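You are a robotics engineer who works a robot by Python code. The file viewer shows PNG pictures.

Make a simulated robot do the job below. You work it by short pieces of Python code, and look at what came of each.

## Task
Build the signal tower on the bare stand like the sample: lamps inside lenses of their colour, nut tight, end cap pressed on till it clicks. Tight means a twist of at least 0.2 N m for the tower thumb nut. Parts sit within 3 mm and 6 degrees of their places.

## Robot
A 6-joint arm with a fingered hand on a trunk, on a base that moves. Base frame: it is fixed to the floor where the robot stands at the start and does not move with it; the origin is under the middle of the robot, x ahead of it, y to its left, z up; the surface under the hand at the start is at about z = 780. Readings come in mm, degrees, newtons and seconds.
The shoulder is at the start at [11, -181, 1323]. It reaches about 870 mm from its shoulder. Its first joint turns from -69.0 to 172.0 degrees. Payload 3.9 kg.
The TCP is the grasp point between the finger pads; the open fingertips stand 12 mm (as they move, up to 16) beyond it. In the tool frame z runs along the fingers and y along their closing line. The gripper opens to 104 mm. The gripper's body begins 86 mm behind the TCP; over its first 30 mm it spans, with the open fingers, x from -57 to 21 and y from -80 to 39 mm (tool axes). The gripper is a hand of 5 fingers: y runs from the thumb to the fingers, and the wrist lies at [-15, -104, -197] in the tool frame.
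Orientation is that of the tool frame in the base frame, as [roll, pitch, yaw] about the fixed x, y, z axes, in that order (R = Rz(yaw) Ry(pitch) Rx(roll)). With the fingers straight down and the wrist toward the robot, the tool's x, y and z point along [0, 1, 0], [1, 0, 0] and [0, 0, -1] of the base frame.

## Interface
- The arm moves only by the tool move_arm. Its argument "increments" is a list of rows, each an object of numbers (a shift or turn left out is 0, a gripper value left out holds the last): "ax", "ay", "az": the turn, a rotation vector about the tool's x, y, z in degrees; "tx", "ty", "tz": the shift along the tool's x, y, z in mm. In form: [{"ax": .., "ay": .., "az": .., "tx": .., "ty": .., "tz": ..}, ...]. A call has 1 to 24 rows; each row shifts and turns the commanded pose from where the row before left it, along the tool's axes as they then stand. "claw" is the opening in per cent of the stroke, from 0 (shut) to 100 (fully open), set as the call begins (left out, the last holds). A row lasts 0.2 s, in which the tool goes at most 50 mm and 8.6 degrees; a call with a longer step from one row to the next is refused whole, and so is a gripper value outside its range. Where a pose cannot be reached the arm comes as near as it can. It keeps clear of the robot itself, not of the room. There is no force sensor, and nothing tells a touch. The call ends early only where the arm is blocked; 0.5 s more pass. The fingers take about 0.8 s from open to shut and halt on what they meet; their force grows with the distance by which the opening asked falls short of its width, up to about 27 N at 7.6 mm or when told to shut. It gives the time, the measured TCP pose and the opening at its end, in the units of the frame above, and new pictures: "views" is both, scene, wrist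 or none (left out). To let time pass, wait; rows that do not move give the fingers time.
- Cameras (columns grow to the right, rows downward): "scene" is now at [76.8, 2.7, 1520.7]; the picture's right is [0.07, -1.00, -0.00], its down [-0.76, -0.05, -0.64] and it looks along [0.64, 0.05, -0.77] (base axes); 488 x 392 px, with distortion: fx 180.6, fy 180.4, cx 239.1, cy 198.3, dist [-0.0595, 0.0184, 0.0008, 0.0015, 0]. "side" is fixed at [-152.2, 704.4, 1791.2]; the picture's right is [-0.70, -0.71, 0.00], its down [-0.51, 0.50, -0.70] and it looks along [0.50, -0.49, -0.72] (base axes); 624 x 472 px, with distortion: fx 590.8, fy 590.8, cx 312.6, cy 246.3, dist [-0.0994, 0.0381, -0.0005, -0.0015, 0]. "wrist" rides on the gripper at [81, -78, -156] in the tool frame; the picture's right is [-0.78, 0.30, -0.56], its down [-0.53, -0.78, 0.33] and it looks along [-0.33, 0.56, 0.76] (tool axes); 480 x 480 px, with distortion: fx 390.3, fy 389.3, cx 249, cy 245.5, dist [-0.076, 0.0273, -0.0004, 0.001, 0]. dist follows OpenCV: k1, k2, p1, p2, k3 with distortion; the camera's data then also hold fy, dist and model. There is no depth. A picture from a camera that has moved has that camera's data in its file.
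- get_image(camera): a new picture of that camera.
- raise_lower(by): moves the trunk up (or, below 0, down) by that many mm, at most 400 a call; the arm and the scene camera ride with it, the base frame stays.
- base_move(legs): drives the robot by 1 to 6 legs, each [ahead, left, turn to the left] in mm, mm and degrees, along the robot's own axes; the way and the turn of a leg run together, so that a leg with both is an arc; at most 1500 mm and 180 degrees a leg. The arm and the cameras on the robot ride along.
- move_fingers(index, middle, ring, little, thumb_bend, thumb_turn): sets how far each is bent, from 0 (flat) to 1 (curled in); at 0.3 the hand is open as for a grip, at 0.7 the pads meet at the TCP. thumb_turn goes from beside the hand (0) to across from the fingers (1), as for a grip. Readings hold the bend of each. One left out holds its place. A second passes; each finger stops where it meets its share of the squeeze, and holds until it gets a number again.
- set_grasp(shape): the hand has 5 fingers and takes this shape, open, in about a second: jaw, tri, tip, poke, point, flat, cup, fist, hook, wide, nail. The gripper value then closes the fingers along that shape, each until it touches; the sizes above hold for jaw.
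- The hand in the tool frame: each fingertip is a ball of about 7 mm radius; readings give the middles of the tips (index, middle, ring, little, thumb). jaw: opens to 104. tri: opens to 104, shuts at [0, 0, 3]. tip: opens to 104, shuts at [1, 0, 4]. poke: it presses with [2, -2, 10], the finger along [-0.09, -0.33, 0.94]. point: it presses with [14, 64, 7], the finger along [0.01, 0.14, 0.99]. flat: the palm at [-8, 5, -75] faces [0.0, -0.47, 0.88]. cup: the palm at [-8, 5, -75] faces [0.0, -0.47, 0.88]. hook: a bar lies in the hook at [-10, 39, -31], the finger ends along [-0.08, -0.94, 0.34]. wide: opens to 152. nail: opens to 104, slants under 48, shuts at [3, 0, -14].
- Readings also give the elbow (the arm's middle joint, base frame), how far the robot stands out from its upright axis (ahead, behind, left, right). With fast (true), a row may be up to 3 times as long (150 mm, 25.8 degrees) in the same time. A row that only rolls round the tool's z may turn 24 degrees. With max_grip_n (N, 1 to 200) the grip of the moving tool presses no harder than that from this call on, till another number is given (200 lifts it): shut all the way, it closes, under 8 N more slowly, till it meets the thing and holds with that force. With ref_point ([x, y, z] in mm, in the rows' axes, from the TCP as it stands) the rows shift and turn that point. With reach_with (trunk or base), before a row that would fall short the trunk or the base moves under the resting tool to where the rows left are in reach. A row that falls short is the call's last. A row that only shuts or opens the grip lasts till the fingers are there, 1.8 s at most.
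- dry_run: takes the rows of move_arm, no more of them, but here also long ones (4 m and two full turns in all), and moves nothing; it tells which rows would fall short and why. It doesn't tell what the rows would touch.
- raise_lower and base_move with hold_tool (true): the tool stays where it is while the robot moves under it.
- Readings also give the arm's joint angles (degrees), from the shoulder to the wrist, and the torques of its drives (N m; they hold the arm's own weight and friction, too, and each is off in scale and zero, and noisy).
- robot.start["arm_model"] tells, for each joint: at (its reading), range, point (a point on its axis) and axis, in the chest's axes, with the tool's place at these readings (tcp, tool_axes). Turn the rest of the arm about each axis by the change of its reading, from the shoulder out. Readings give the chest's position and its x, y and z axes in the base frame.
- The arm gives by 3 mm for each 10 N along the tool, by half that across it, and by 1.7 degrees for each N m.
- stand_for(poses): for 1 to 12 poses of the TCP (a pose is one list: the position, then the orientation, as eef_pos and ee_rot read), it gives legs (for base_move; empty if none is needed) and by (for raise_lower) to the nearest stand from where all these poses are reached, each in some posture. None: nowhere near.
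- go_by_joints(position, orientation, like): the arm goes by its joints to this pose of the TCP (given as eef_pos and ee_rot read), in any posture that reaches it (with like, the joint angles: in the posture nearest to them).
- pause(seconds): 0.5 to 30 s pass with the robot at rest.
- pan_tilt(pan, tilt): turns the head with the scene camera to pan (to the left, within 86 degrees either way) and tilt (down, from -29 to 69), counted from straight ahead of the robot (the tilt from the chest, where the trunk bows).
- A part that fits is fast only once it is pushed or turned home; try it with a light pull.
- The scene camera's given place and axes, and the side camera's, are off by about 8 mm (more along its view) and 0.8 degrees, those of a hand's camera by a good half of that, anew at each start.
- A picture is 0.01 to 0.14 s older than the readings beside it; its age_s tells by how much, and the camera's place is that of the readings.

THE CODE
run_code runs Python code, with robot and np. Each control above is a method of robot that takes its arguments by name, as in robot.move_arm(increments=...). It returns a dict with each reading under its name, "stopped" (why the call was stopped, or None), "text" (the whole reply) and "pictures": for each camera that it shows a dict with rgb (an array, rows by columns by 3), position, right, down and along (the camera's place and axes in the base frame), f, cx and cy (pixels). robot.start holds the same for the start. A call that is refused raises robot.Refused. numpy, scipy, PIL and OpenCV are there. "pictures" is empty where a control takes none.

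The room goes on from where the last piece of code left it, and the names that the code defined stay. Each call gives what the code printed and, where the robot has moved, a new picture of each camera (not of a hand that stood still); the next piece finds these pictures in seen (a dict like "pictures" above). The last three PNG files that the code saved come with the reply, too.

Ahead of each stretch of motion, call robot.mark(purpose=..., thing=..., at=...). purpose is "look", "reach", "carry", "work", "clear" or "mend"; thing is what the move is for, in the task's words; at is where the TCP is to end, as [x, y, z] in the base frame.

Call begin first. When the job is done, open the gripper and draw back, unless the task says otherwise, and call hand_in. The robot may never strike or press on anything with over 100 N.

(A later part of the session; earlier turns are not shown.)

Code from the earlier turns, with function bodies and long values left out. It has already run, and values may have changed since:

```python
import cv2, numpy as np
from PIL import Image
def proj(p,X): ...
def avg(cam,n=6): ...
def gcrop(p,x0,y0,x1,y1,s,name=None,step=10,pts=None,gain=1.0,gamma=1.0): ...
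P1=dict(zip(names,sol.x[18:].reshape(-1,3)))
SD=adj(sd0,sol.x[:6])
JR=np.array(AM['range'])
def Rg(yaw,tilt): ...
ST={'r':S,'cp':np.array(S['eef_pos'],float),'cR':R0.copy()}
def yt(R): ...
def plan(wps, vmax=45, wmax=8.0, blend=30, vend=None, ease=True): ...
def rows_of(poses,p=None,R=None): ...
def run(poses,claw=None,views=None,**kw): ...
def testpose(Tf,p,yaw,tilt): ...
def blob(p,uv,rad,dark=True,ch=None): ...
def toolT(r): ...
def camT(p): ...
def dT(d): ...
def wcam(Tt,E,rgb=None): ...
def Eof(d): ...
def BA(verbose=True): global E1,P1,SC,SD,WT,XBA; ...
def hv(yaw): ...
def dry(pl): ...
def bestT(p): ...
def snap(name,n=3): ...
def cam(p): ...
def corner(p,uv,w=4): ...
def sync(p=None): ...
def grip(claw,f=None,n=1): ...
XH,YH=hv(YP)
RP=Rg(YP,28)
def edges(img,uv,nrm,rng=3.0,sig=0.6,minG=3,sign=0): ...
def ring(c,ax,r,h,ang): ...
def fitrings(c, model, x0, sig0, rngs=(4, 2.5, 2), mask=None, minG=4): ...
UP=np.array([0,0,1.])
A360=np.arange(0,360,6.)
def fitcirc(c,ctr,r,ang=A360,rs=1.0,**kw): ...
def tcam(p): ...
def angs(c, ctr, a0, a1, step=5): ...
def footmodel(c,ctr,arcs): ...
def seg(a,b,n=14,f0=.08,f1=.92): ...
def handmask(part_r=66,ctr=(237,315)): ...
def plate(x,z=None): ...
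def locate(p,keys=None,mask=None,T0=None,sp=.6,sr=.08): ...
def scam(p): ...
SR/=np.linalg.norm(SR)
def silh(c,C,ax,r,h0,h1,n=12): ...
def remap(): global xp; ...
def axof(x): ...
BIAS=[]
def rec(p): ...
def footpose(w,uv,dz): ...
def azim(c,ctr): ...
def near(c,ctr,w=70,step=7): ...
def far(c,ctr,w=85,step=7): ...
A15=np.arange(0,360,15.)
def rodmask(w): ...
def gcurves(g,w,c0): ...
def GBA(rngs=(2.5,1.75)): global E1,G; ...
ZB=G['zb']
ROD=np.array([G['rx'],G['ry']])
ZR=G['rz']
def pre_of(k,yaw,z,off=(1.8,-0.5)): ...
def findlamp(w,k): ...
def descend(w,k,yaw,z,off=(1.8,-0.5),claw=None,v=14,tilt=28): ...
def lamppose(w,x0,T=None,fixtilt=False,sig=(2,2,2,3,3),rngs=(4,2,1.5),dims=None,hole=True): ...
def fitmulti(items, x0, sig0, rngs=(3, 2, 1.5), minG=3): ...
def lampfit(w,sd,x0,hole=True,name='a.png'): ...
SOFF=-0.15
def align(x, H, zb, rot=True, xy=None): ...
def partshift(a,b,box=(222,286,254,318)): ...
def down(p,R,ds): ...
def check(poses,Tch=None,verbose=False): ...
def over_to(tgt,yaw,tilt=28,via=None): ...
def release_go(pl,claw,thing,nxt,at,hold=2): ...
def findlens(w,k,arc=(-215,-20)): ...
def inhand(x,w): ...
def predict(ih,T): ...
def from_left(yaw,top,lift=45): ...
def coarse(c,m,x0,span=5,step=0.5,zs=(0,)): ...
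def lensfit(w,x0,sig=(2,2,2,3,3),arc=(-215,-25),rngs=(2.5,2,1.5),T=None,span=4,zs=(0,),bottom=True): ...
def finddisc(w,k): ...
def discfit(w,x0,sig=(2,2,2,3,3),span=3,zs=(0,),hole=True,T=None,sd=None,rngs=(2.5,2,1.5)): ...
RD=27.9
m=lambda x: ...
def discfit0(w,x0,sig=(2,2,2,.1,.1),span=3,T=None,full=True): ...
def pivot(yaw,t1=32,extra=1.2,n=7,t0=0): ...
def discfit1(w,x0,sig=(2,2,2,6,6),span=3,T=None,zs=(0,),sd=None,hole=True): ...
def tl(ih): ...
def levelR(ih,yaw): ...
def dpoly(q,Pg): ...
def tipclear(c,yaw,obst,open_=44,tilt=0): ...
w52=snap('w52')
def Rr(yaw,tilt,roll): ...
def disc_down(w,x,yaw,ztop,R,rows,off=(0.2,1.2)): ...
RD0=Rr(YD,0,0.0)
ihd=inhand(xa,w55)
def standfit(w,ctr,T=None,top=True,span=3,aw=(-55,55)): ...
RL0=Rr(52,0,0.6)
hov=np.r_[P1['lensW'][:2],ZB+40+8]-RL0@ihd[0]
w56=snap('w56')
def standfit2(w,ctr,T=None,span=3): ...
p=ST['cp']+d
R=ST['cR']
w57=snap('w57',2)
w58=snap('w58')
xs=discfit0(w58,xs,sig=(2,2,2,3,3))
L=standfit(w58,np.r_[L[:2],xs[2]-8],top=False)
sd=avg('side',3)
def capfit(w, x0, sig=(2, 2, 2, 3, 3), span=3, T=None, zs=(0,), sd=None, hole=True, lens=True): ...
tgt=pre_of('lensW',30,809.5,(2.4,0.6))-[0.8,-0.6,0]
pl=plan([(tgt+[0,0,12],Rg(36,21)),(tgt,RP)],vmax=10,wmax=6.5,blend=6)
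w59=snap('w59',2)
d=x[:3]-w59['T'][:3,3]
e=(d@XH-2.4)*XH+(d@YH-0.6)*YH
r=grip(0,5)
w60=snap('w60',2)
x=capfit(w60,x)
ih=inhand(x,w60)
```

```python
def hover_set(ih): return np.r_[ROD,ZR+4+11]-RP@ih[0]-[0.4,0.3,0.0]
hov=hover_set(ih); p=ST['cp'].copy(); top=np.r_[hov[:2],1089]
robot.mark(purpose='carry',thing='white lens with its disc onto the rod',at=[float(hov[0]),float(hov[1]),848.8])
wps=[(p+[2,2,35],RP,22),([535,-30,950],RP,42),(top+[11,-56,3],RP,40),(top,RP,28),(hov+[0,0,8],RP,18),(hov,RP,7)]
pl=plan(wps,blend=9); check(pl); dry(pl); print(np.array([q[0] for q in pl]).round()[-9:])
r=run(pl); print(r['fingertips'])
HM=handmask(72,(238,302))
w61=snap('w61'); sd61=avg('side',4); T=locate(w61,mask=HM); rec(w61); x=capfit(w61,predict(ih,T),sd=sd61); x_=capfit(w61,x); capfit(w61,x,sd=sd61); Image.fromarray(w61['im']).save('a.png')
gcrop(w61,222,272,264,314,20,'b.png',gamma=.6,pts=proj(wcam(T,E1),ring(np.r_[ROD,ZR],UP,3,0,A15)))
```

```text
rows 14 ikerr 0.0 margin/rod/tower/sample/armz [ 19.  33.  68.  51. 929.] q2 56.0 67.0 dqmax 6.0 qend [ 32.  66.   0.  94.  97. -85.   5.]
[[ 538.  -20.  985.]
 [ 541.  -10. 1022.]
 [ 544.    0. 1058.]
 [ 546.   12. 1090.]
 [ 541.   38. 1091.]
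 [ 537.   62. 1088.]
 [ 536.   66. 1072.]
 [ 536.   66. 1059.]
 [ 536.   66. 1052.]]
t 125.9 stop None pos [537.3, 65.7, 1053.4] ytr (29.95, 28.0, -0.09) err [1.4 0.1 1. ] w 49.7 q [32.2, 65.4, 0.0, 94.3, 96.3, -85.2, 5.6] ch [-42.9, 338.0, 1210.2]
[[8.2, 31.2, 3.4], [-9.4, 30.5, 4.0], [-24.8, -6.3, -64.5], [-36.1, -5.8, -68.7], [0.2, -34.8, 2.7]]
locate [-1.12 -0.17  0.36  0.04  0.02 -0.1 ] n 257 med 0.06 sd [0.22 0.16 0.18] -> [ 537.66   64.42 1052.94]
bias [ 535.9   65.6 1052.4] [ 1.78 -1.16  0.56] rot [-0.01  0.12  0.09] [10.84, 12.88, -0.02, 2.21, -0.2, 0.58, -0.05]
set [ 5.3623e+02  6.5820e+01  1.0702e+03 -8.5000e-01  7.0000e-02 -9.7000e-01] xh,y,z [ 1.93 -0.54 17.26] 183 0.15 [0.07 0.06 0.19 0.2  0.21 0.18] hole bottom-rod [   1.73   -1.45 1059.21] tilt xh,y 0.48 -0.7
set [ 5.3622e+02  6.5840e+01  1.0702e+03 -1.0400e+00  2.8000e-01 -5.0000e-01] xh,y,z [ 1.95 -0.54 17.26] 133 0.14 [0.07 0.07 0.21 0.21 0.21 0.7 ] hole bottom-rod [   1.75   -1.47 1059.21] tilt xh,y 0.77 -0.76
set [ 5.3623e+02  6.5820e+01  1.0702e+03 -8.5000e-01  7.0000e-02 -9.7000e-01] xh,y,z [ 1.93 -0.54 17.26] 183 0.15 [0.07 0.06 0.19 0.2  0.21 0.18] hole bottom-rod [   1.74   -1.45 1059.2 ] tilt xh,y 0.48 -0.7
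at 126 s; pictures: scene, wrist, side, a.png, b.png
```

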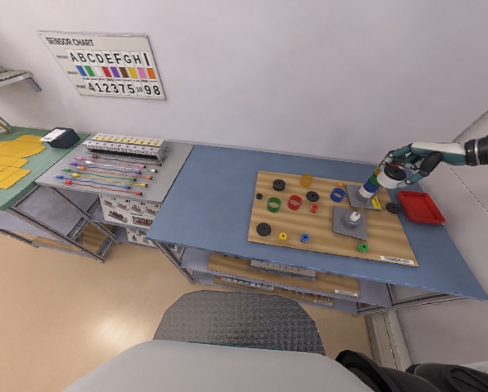

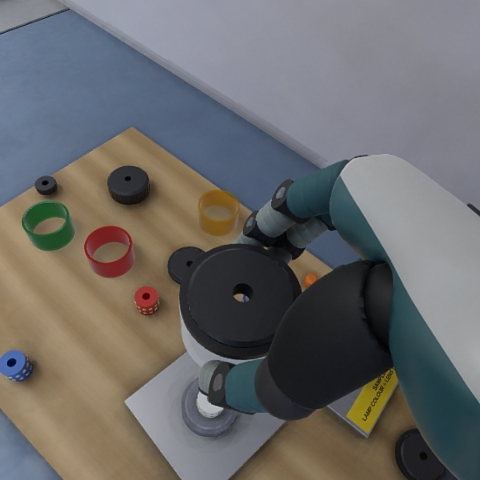

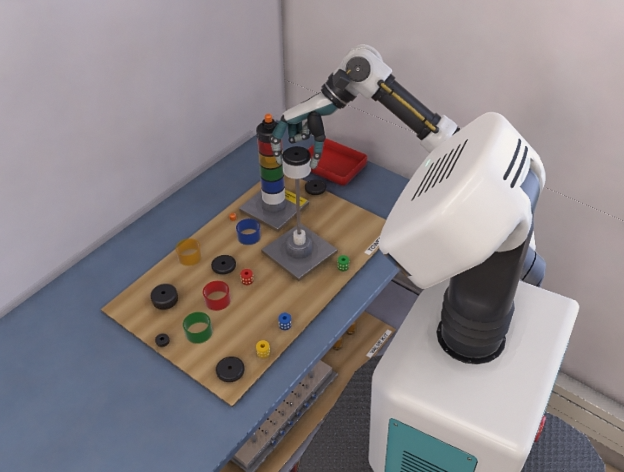

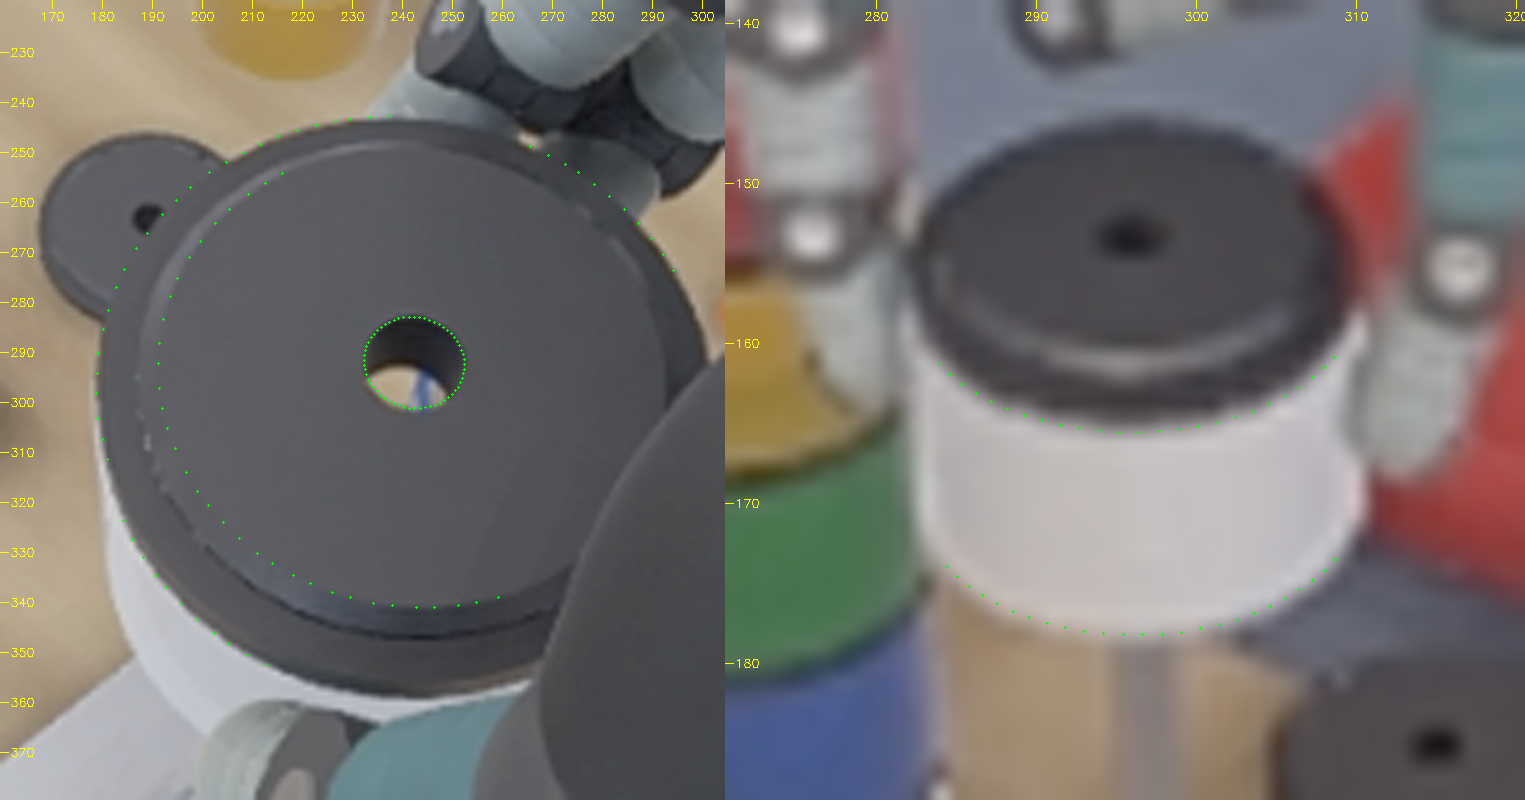

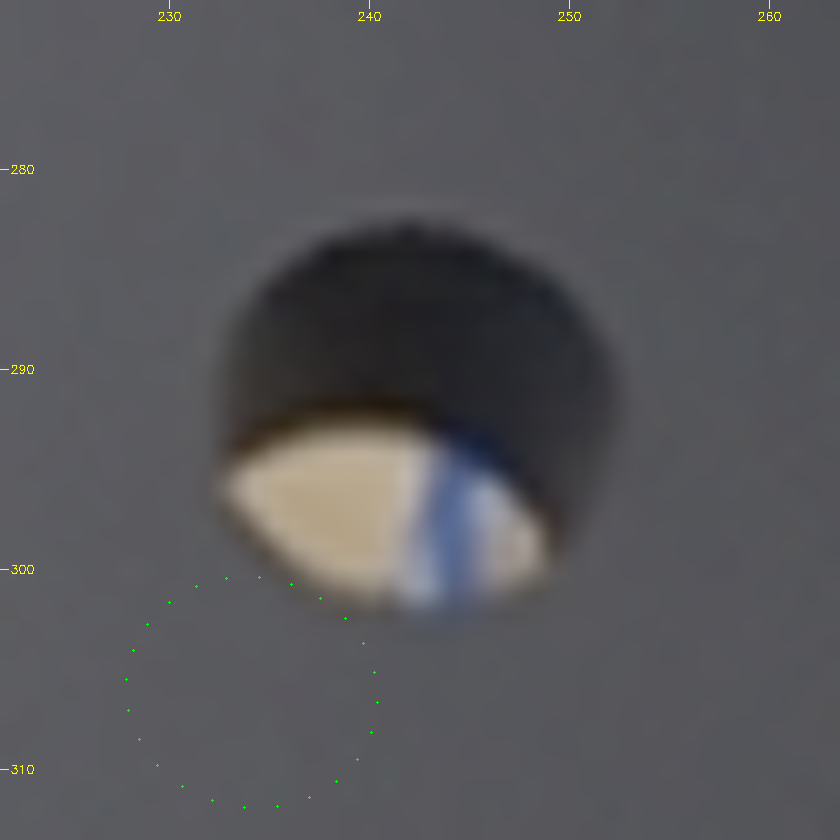

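```python
Image.fromarray(cv2.resize(w61['rgb'],None,fx=2,fy=2,interpolation=cv2.INTER_CUBIC)).save('a.png')
print(ST['r'].keys()); print(JR)
```

```text
dict_keys(['stopped', 'text', 'time_s', 'eef_pos', 'ee_rot', 'grip_width', 'shape', 'bend', 'fingertips', 'joint angles', 'joint torques', 'elbow', "joints allow a turn about the tool's z of", 'trunk travel left (down, up)', 'robot x, y, heading', 'stands out', 'chest position', 'chest axes', 'head pan, tilt', 'pictures'])
[[ -66.  170.]
 [ -23.  147.]
 [   0.    0.]
 [   2.  144.]
 [-164.  164.]
 [-115.  115.]
 [-172.  172.]]
at 126 s; pictures: a.png
```

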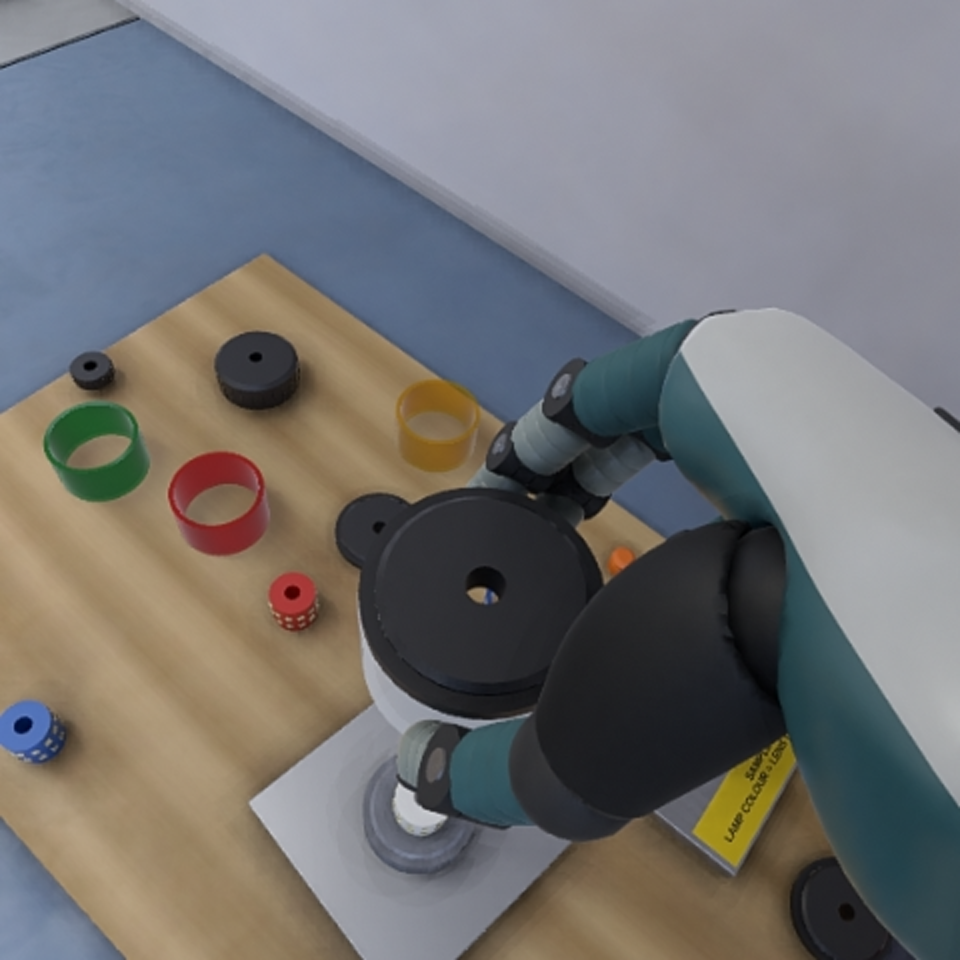

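```python
robot.mark(purpose='carry',thing='white lens with its disc onto the rod',at=[534.2,67.0,848.8])
p,R=align(x,11,ZR+2.5,rot=False); print(p)
pl=[(p+[0,0,.8],R),(p,R)]+down(p,R,[1.5,3.5,6,9])
run(pl); w62=snap('w62'); partshift(w61,w62,box=(190,290,230,330)); locate(w62,mask=HM); rec(w62)
x2=capfit(w62,predict(ih,w62['TL']),hole=False); Image.fromarray(w62['im']).save('a.png'); print(tl(ih),tl(inhand(x2,w62)))
```

```text
[ 534.15077344   67.033583   1050.49507697]
t 127.3 stop None pos [535.0, 67.2, 1042.9] ytr (29.95, 28.0, -0.09) err [0.8 0.2 1.4] w 49.2 q [29.7, 66.1, 0.0, 95.5, 96.8, -82.9, 5.4] ch [-42.9, 337.7, 1210.2]
shift px [5.83 3.41] 0.646
locate [-0.46  0.36  0.7   0.02  0.02 -0.09] n 252 med 0.07 sd [0.21 0.15 0.17] -> [ 535.15   67.37 1042.62]
bias [ 534.2   67.  1041.5] [1.   0.34 1.13] rot [-0.03  0.11  0.08] [9.75, 14.0, -0.22, 3.09, 0.08, 0.75, -0.02]
set [ 5.34830e+02  6.80500e+01  1.05994e+03  9.90000e-01 -1.39000e+00
 -5.00000e-01] xh,y,z [ 0.75  0.06 17.32] 79 0.09 [0.1  0.12 0.32 0.26 0.22 0.7 ] hole bottom-rod [-2.00000e-02  1.06000e+00  1.04894e+03] tilt xh,y -1.7 0.16
(array([  9.96,  -0.72, -14.46]), array([28.65, -0.53])) (array([  8.8 ,   0.03, -14.94]), array([26.33,  0.05]))
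at 127 s; pictures: scene, wrist, side, a.png
```

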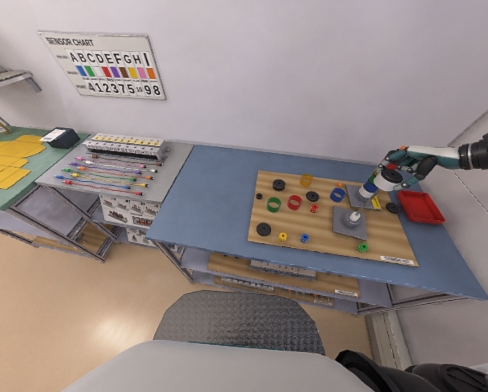

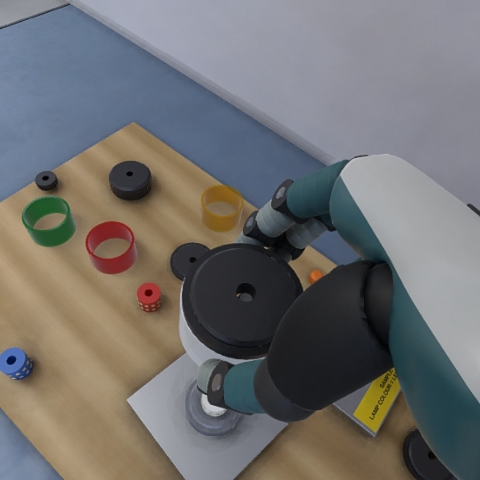

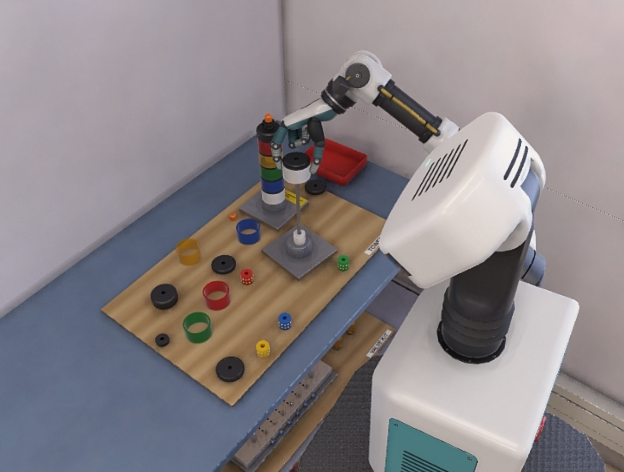

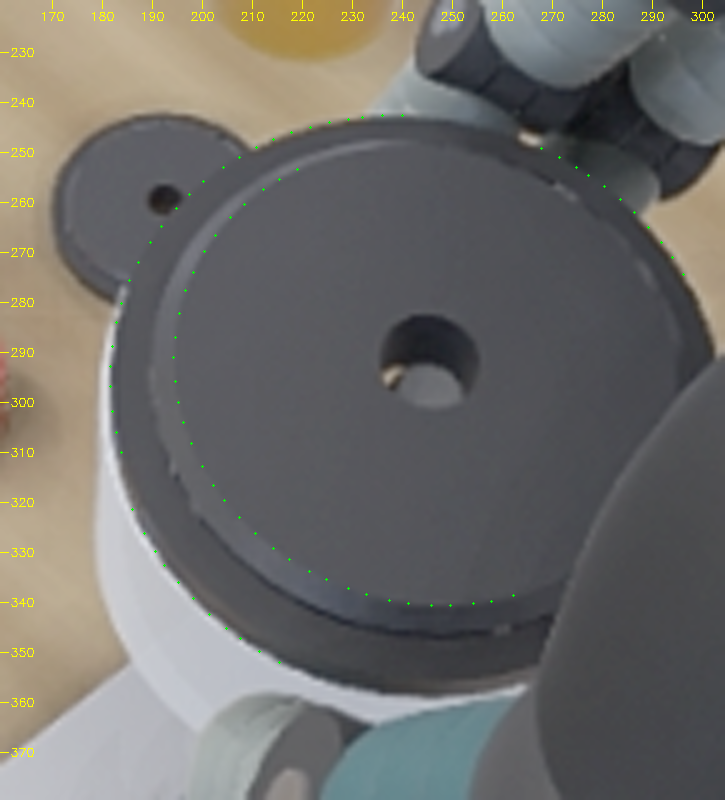

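```python
a=gcrop(w61,160,220,305,390,5,gamma=.6); b=gcrop(w62,160,220,305,390,5,gamma=.6)
Image.fromarray(np.hstack([a,b])).save('a.png')
sd=avg('side',6); cs=scam(sd); u=proj(cs,np.r_[ROD,1045])[0].astype(int)
gcrop(sd,u[0]-35,u[1]-30,u[0]+35,u[1]+35,12,'b.png',gamma=.7)
print(w61['r']['fingertips'],w62['r']['fingertips'],w61['r']['bend'],w62['r']['bend'],w61['r']['grip_width'])
```

```text
[[8.2, 31.2, 3.4], [-9.4, 30.5, 4.0], [-24.8, -6.3, -64.5], [-36.1, -5.8, -68.7], [0.2, -34.8, 2.7]] [[8.2, 31.2, 3.4], [-9.4, 30.5, 4.0], [-25.0, -4.8, -64.1], [-36.1, -5.8, -68.7], [0.2, -34.8, 2.7]] [0.52, 0.52, 1.0, 1.0, 0.49, 1.0] [0.52, 0.52, 1.0, 1.0, 0.51, 1.0] 49.7
at 127 s; pictures: a.png, b.png
```

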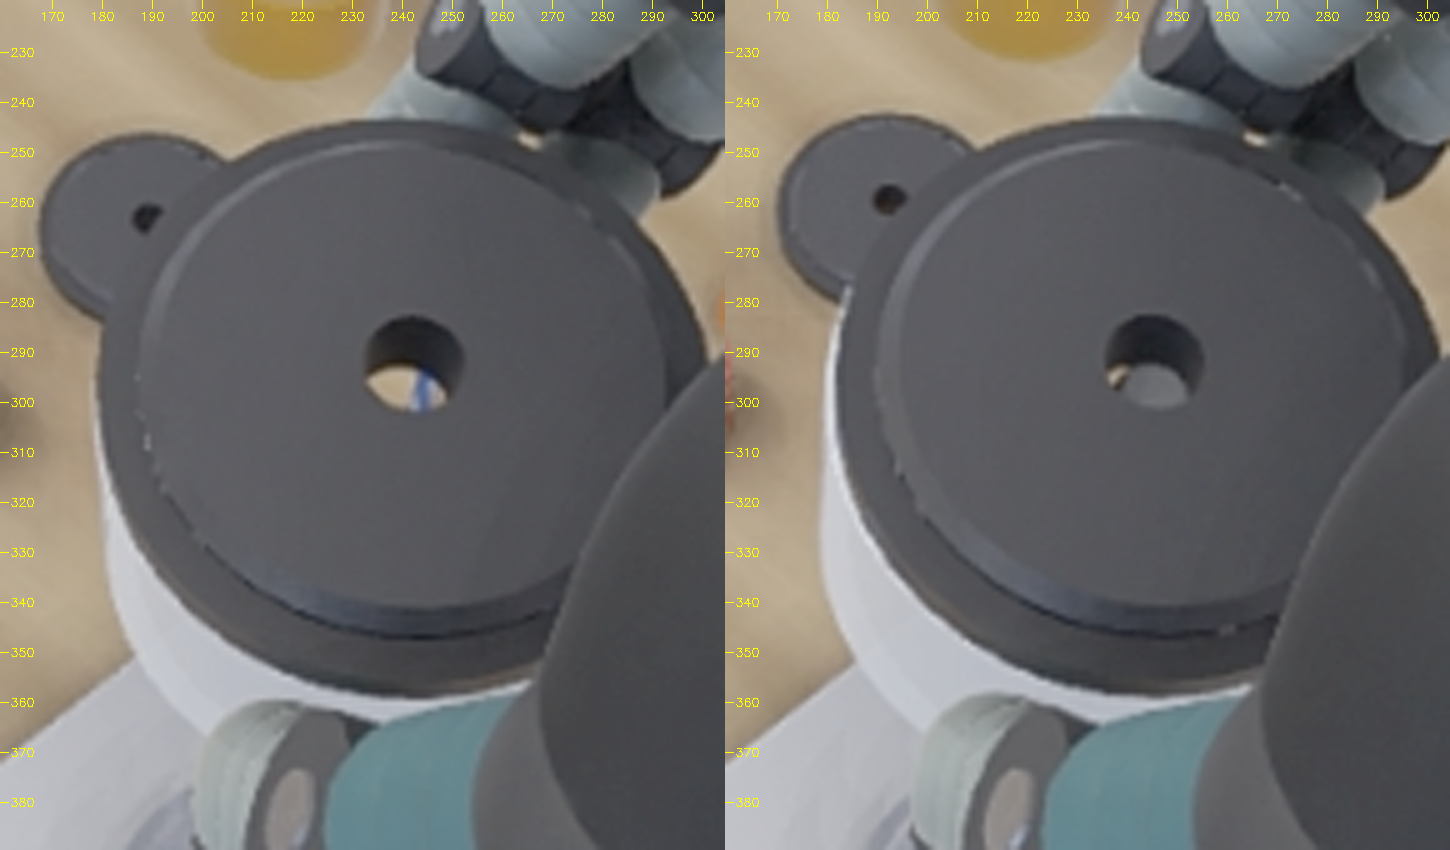

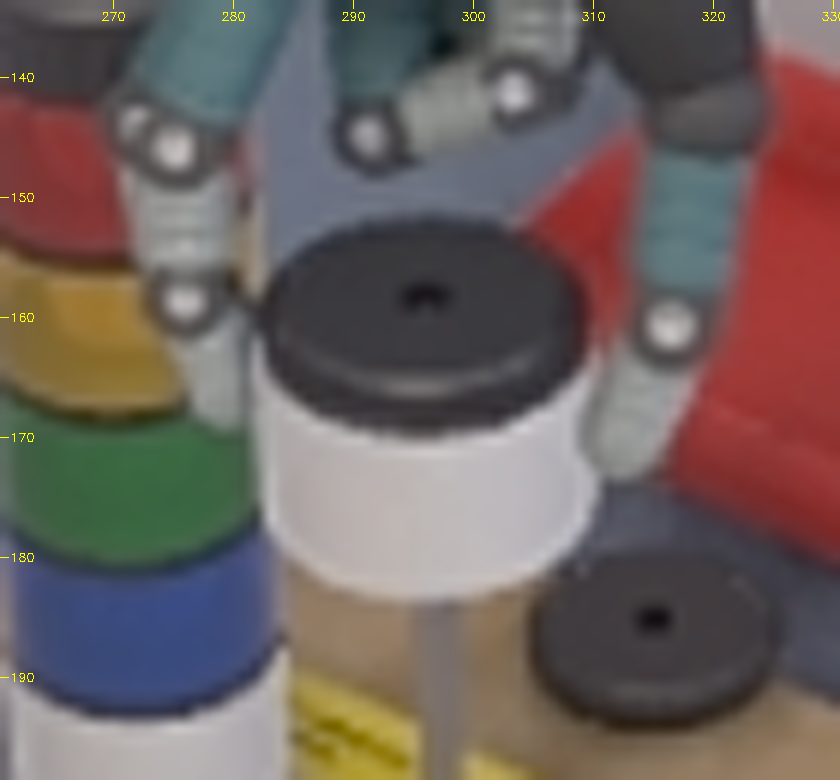

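```python
tg=np.r_[ROD,0]-1.4*XH+0.35*YH; d=tg-w62['TL'][:3,3]; d[2]=0; print(d)
p=ST['cp']+d*0.9
run(down(p,RP,[2,7,14,19,21]))
w63=snap('w63'); locate(w63,mask=HM); rec(w63); print('to target',(tg-w63['TL'][:3,3])[:2].round(2))
a=gcrop(w62,160,220,305,390,5,gamma=.6); b=gcrop(w63,160,220,305,390,5,gamma=.6,pts=proj(cam(dict(w63,T=w63['TL'])),ring(np.r_[ROD,ZR],UP,3,0,A15)))
Image.fromarray(np.hstack([a,b])).save('a.png')
```

```text
[ 0.50881799 -1.15053131  0.        ]
t 128.5 stop None pos [534.3, 66.5, 1020.7] ytr (29.95, 28.0, -0.09) err [-0.3  0.5  0.2] w 49.2 q [26.6, 66.1, 0.0, 95.2, 96.8, -80.3, 3.6] ch [-43.0, 337.9, 1210.2]
locate [-0.83  0.6  -0.65  0.01 -0.02 -0.04] n 257 med 0.08 sd [0.19 0.13 0.16] -> [ 535.05   66.65 1021.44]
bias [ 534.6   66.  1020.5] [0.45 0.65 0.95] rot [0.01 0.07 0.09] [9.37, 14.74, -0.35, 2.83, -0.11, 0.74, 0.03]
to target [ 0.61 -0.43]
at 129 s; pictures: scene, wrist, side, a.png
```

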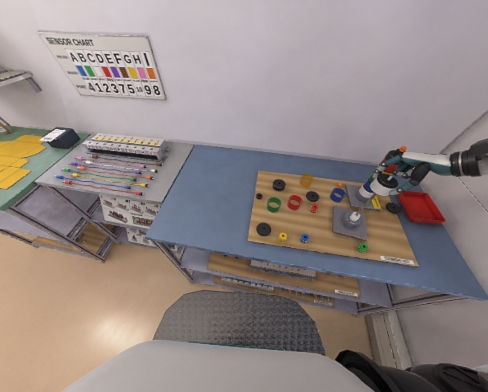

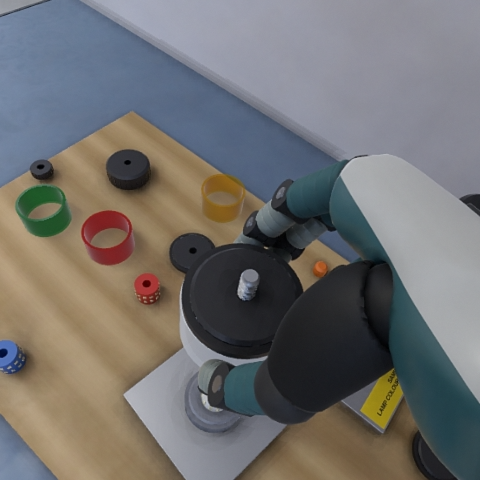

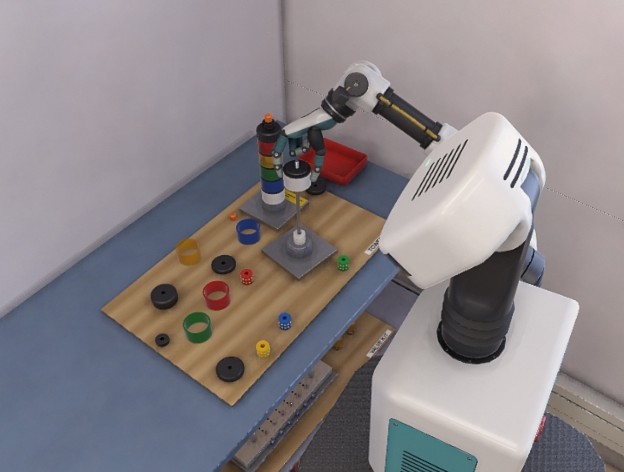

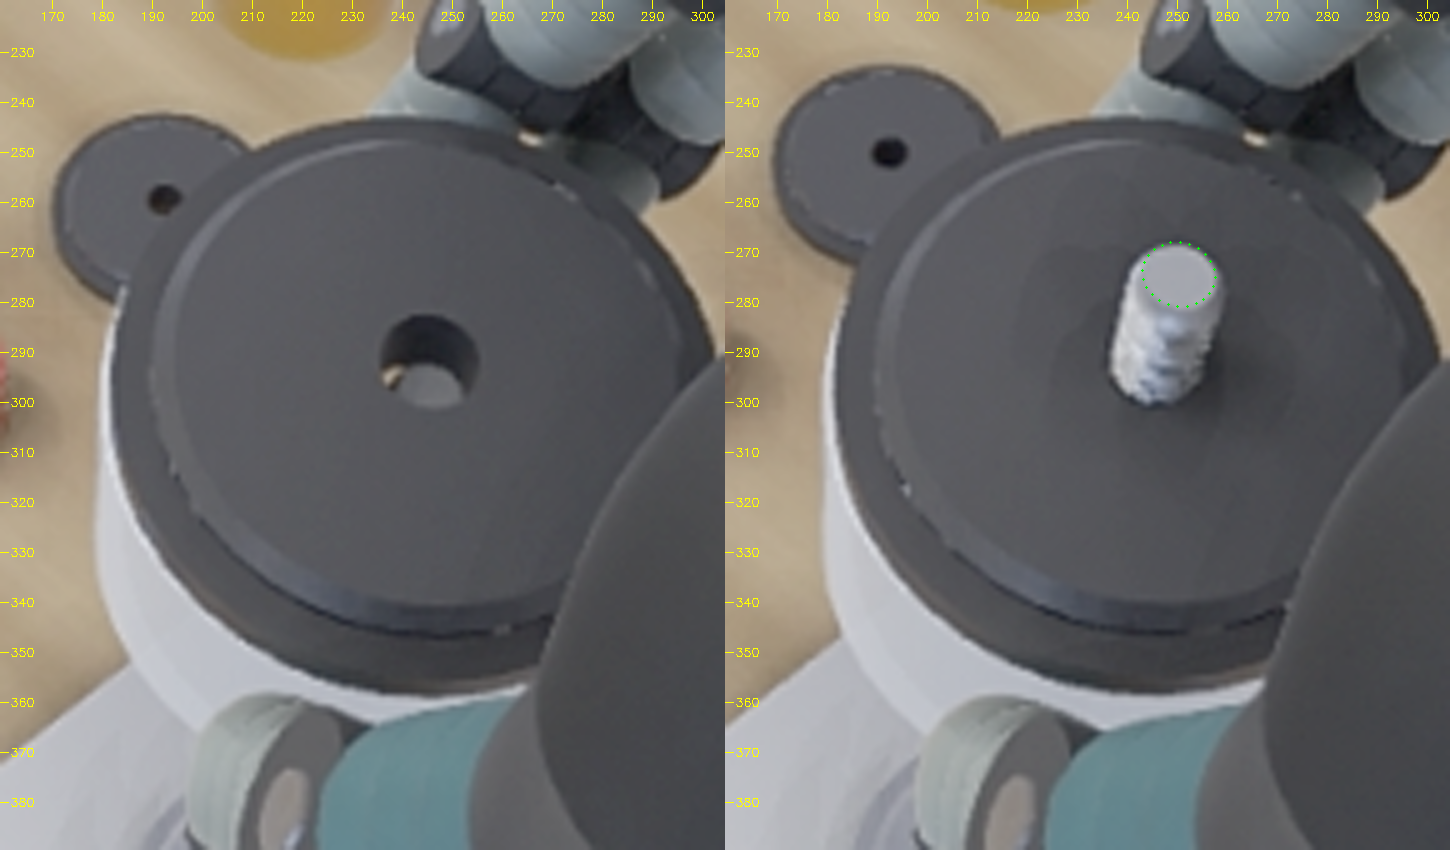

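```python
p=ST['cp']+[0.25,-0.15,0]
run(down(p,RP,[2,4,6.5,10,16]))
w64=snap('w64'); locate(w64,mask=HM); rec(w64); print('to target',(tg-w64['TL'][:3,3])[:2].round(2))
a=gcrop(w63,160,220,305,390,5,gamma=.6); b=gcrop(w64,160,220,305,390,5,gamma=.6,pts=proj(cam(dict(w64,T=w64['TL'])),ring(np.r_[ROD,ZR],UP,3,0,A15)))
Image.fromarray(np.hstack([a,b])).save('a.png')
```

```text
t 130.0 stop None pos [535.0, 64.7, 1006.5] ytr (29.95, 28.0, -0.09) err [ 0.1 -1.1  2. ] w 48.9 q [24.4, 65.8, 0.0, 94.9, 96.6, -78.4, 2.1] ch [-43.0, 337.9, 1210.2]
locate [-0.18  0.93  0.89  0.   -0.   -0.1 ] n 280 med 0.05 sd [0.15 0.12 0.15] -> [ 534.83   65.74 1004.69]
bias [ 534.9   65.8 1004.5] [-0.03 -0.11  0.2 ] rot [0.   0.07 0.09] [9.59, 14.35, -0.79, 2.99, -0.17, 0.77, -0.04]
to target [0.83 0.48]
at 130 s; pictures: scene, wrist, side, a.png
```

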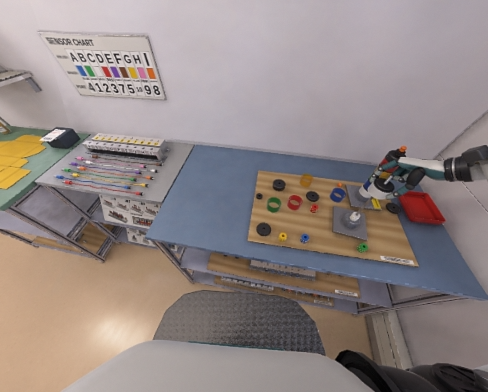

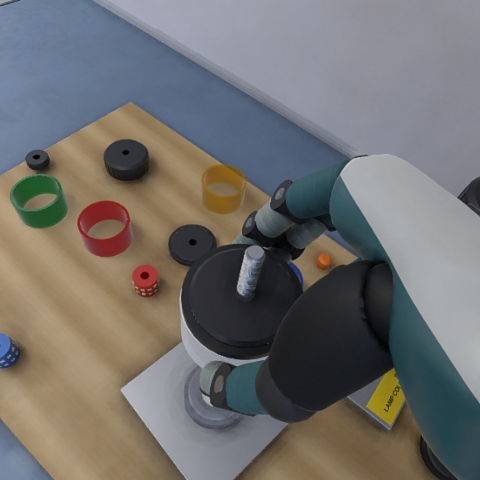

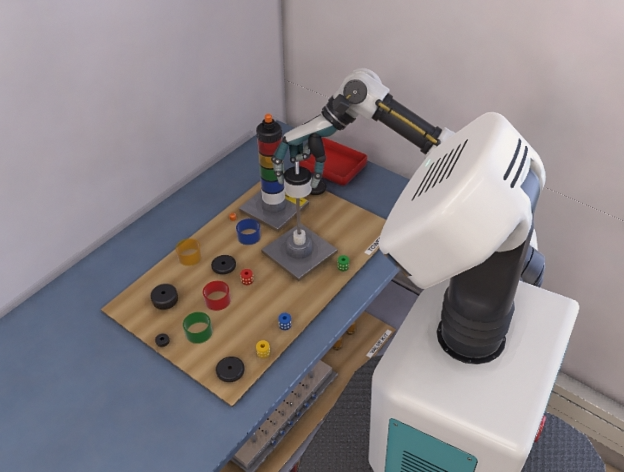

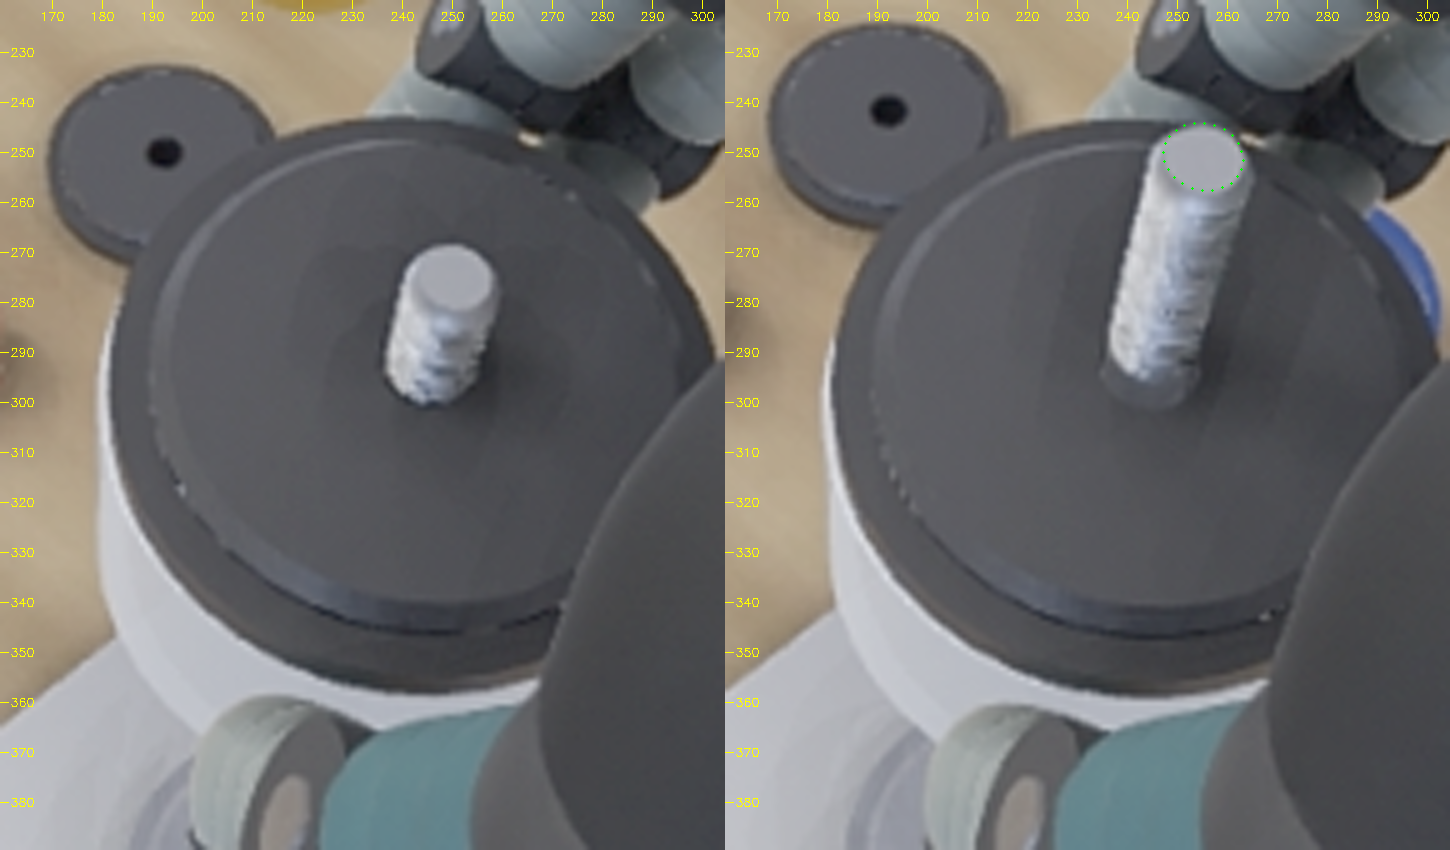

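```python
p=np.r_[ST['cp'][:2]+[0.5,0.4],855.5]
pl=plan([(p,RP)],vmax=22); check(pl); run(pl)
w65=snap('w65'); locate(w65,mask=HM); rec(w65); print('to target',(tg-w65['TL'][:3,3])[:2].round(2))
x3=capfit(w65,predict(inhand(x2,w62),w65['TL']),hole=False)
sd=avg('side',6); cs=scam(sd); u=proj(cs,np.r_[ROD,845])[0].astype(int)
Image.fromarray(np.hstack([w65['im'],gcrop(sd,u[0]-30,u[1]-25,u[0]+30,u[1]+25,16,gamma=.7)])).save('a.png')
print(BIAS[-12:])
```

```text
rows 8 ikerr 0.0 margin/rod/tower/sample/armz [ 38.  16.  17.  55. 957.] q2 53.0 66.0 dqmax 2.0 qend [ 17.  53.   0.  84.  87. -73. -13.]
t 132.8 stop None pos [535.4, 65.6, 853.9] ytr (29.95, 28.0, -0.09) err [ 0.  -0.6 -1.6] w 49.3 q [16.9, 52.8, 0.0, 84.7, 87.2, -72.4, -12.5] ch [-43.1, 339.0, 1210.5]
locate [-0.37 -0.04 -0.52 -0.    0.   -0.04] n 226 med 0.07 sd [0.05 0.04 0.1 ] -> [535.56  65.17 854.21]
bias [535.4  66.2 855.5] [ 0.2  -1.07 -1.29] rot [0.01 0.08 0.07] [10.64, 14.26, -0.07, 3.99, 0.06, 0.43, 0.05]
to target [0.1  1.05]
set [ 5.3467e+02  6.6770e+01  8.7192e+02  1.0500e+00 -1.4300e+00 -5.0000e-01] xh,y,z [ 1.83  0.03 17.71] 74 0.1 [0.1  0.13 0.33 0.29 0.22 0.7 ] hole bottom-rod [-2.0000e-01 -2.1000e-01  8.6093e+02] tilt xh,y -1.77 0.19
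[('w21', array([ 536.92438505,   64.23366694, 1077.28711839]), array([-0.1188559 ,  0.1499466 ,  0.31424957])), ('w23', array([ 536.66154841,   64.60464561, 1047.24780062]), array([ 0.41486441,  0.63506714, -0.02096306])), ('w25', array([535.96154841,  64.30464561, 849.        ]), array([-0.28079028, -0.36578949,  0.13920042])), ('w29', array([534.83280517,  64.80720817, 860.67921692]), array([ 0.64722282,  0.75005208, -0.36187212])), ('w30', array([533.95286581,  64.43873787, 850.86406167]), array([ 1.3222105 , -0.03876003,  0.45471233])), ('w47', array([ 535.75677215,   67.00596619, 1072.26174237]), array([ 1.85663862,  1.35500456, -0.33073438])), ('w48', array([534.3,  64.6, 850. ]), array([ 0.17438568, -0.04571846, -0.75640325])), ('w61', array([ 535.88565224,   65.58386474, 1052.37938323]), array([ 1.77888749, -1.16298296,  0.56328668])), ('w62', array([ 534.15077344,   67.033583  , 1041.49507697]), array([1.00415232, 0.33732555, 1.12625528])), ('w63', array([ 534.60870964,   65.99810482, 1020.49507697]), array([0.44614147, 0.64777929, 0.94577608])), ('w64', array([ 534.85870964,   65.84810482, 1004.49507697]), array([-0.02918657, -0.10678163,  0.19615075])), ('w65', array([535.35870964,  66.24810482, 855.5       ]), array([ 0.20104294, -1.0747938 , -1.28541672]))]
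at 133 s; pictures: scene, wrist, side, a.png
```

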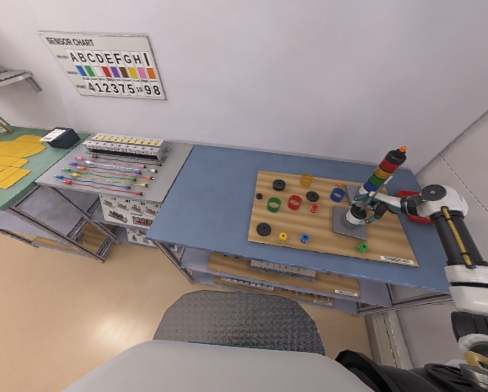

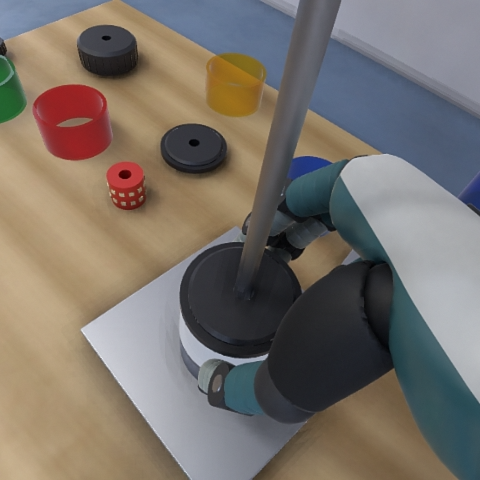

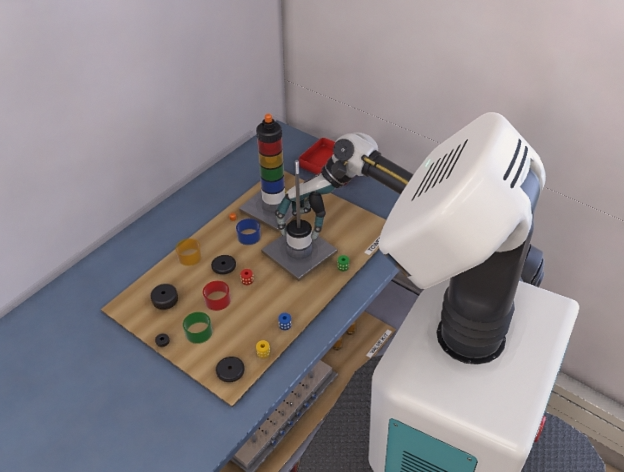

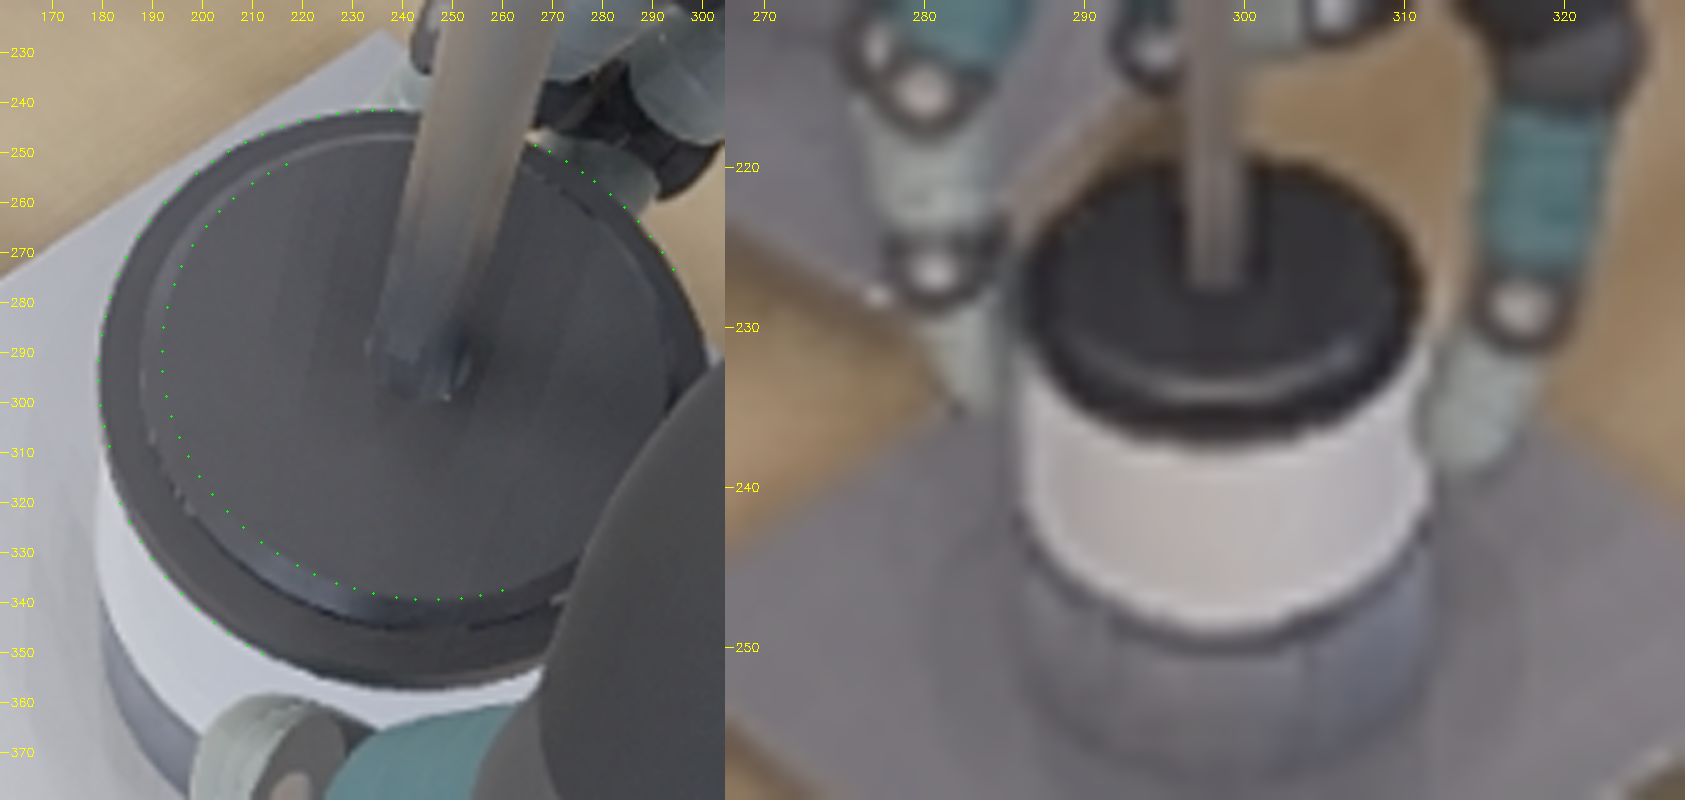

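```python
p=ST['cp']+[0,0.5,0]
run(down(p,RP,[2,4.2,5.9]))
robot.mark(purpose='clear',thing='white lens',at=[float(v) for v in ST['cp']])
grip(74)
w66=snap('w66'); locate(w66,mask=HM); rec(w66)
x3=capfit(w66,np.r_[ROD,866.3,0,0],hole=False)
sd=avg('side',6); cs=scam(sd); u=proj(cs,np.r_[ROD,845])[0].astype(int)
Image.fromarray(np.hstack([w66['im'],gcrop(sd,u[0]-30,u[1]-25,u[0]+30,u[1]+25,16,gamma=.7)])).save('a.png')
```

```text
t 133.7 stop None pos [536.3, 66.4, 850.6] ytr (29.95, 27.9, -0.09) err [ 0.9 -0.3  1. ] w 49.6 q [17.0, 52.1, 0.0, 84.4, 86.6, -72.4, -12.8] ch [-43.1, 339.0, 1210.5]
t 135.0 stop None pos [536.2, 66.5, 850.7] ytr (30.09, 28.0, -0.18) err [ 0.8 -0.2  1.1] w 78.3 q [17.0, 52.1, 0.0, 84.4, 86.7, -72.4, -12.8] ch [-43.2, 339.1, 1210.5]
[0.4, 0.4, 0.97, 0.98, 0.4, 0.99] [[9.7, 45.1, 3.8], [-9.2, 45.7, 3.9], [-24.1, -5.6, -57.1], [-36.7, -6.5, -62.9], [0.1, -45.9, 3.5]]
locate [ 0.33  0.75  0.59 -0.11  0.04 -0.03] n 225 med 0.08 sd [0.05 0.04 0.09] -> [535.95  66.65 850.31]
bias [535.4  66.7 849.6] [ 0.59 -0.1   0.71] rot [0.01 0.07 0.06] [9.52, 14.43, -0.03, 4.29, -0.02, 0.51, -0.04]
set [ 5.3448e+02  6.8290e+01  8.6534e+02 -3.6000e-01 -1.3000e-01 -5.0000e-01] xh,y,z [ 2.15 -0.45 15.04] 79 0.08 [0.09 0.12 0.32 0.28 0.22 0.7 ] hole bottom-rod [-1.1000e-01  1.0500e+00  8.5434e+02] tilt xh,y 0.06 -0.37
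at 135 s; pictures: scene, wrist, side, a.png
```

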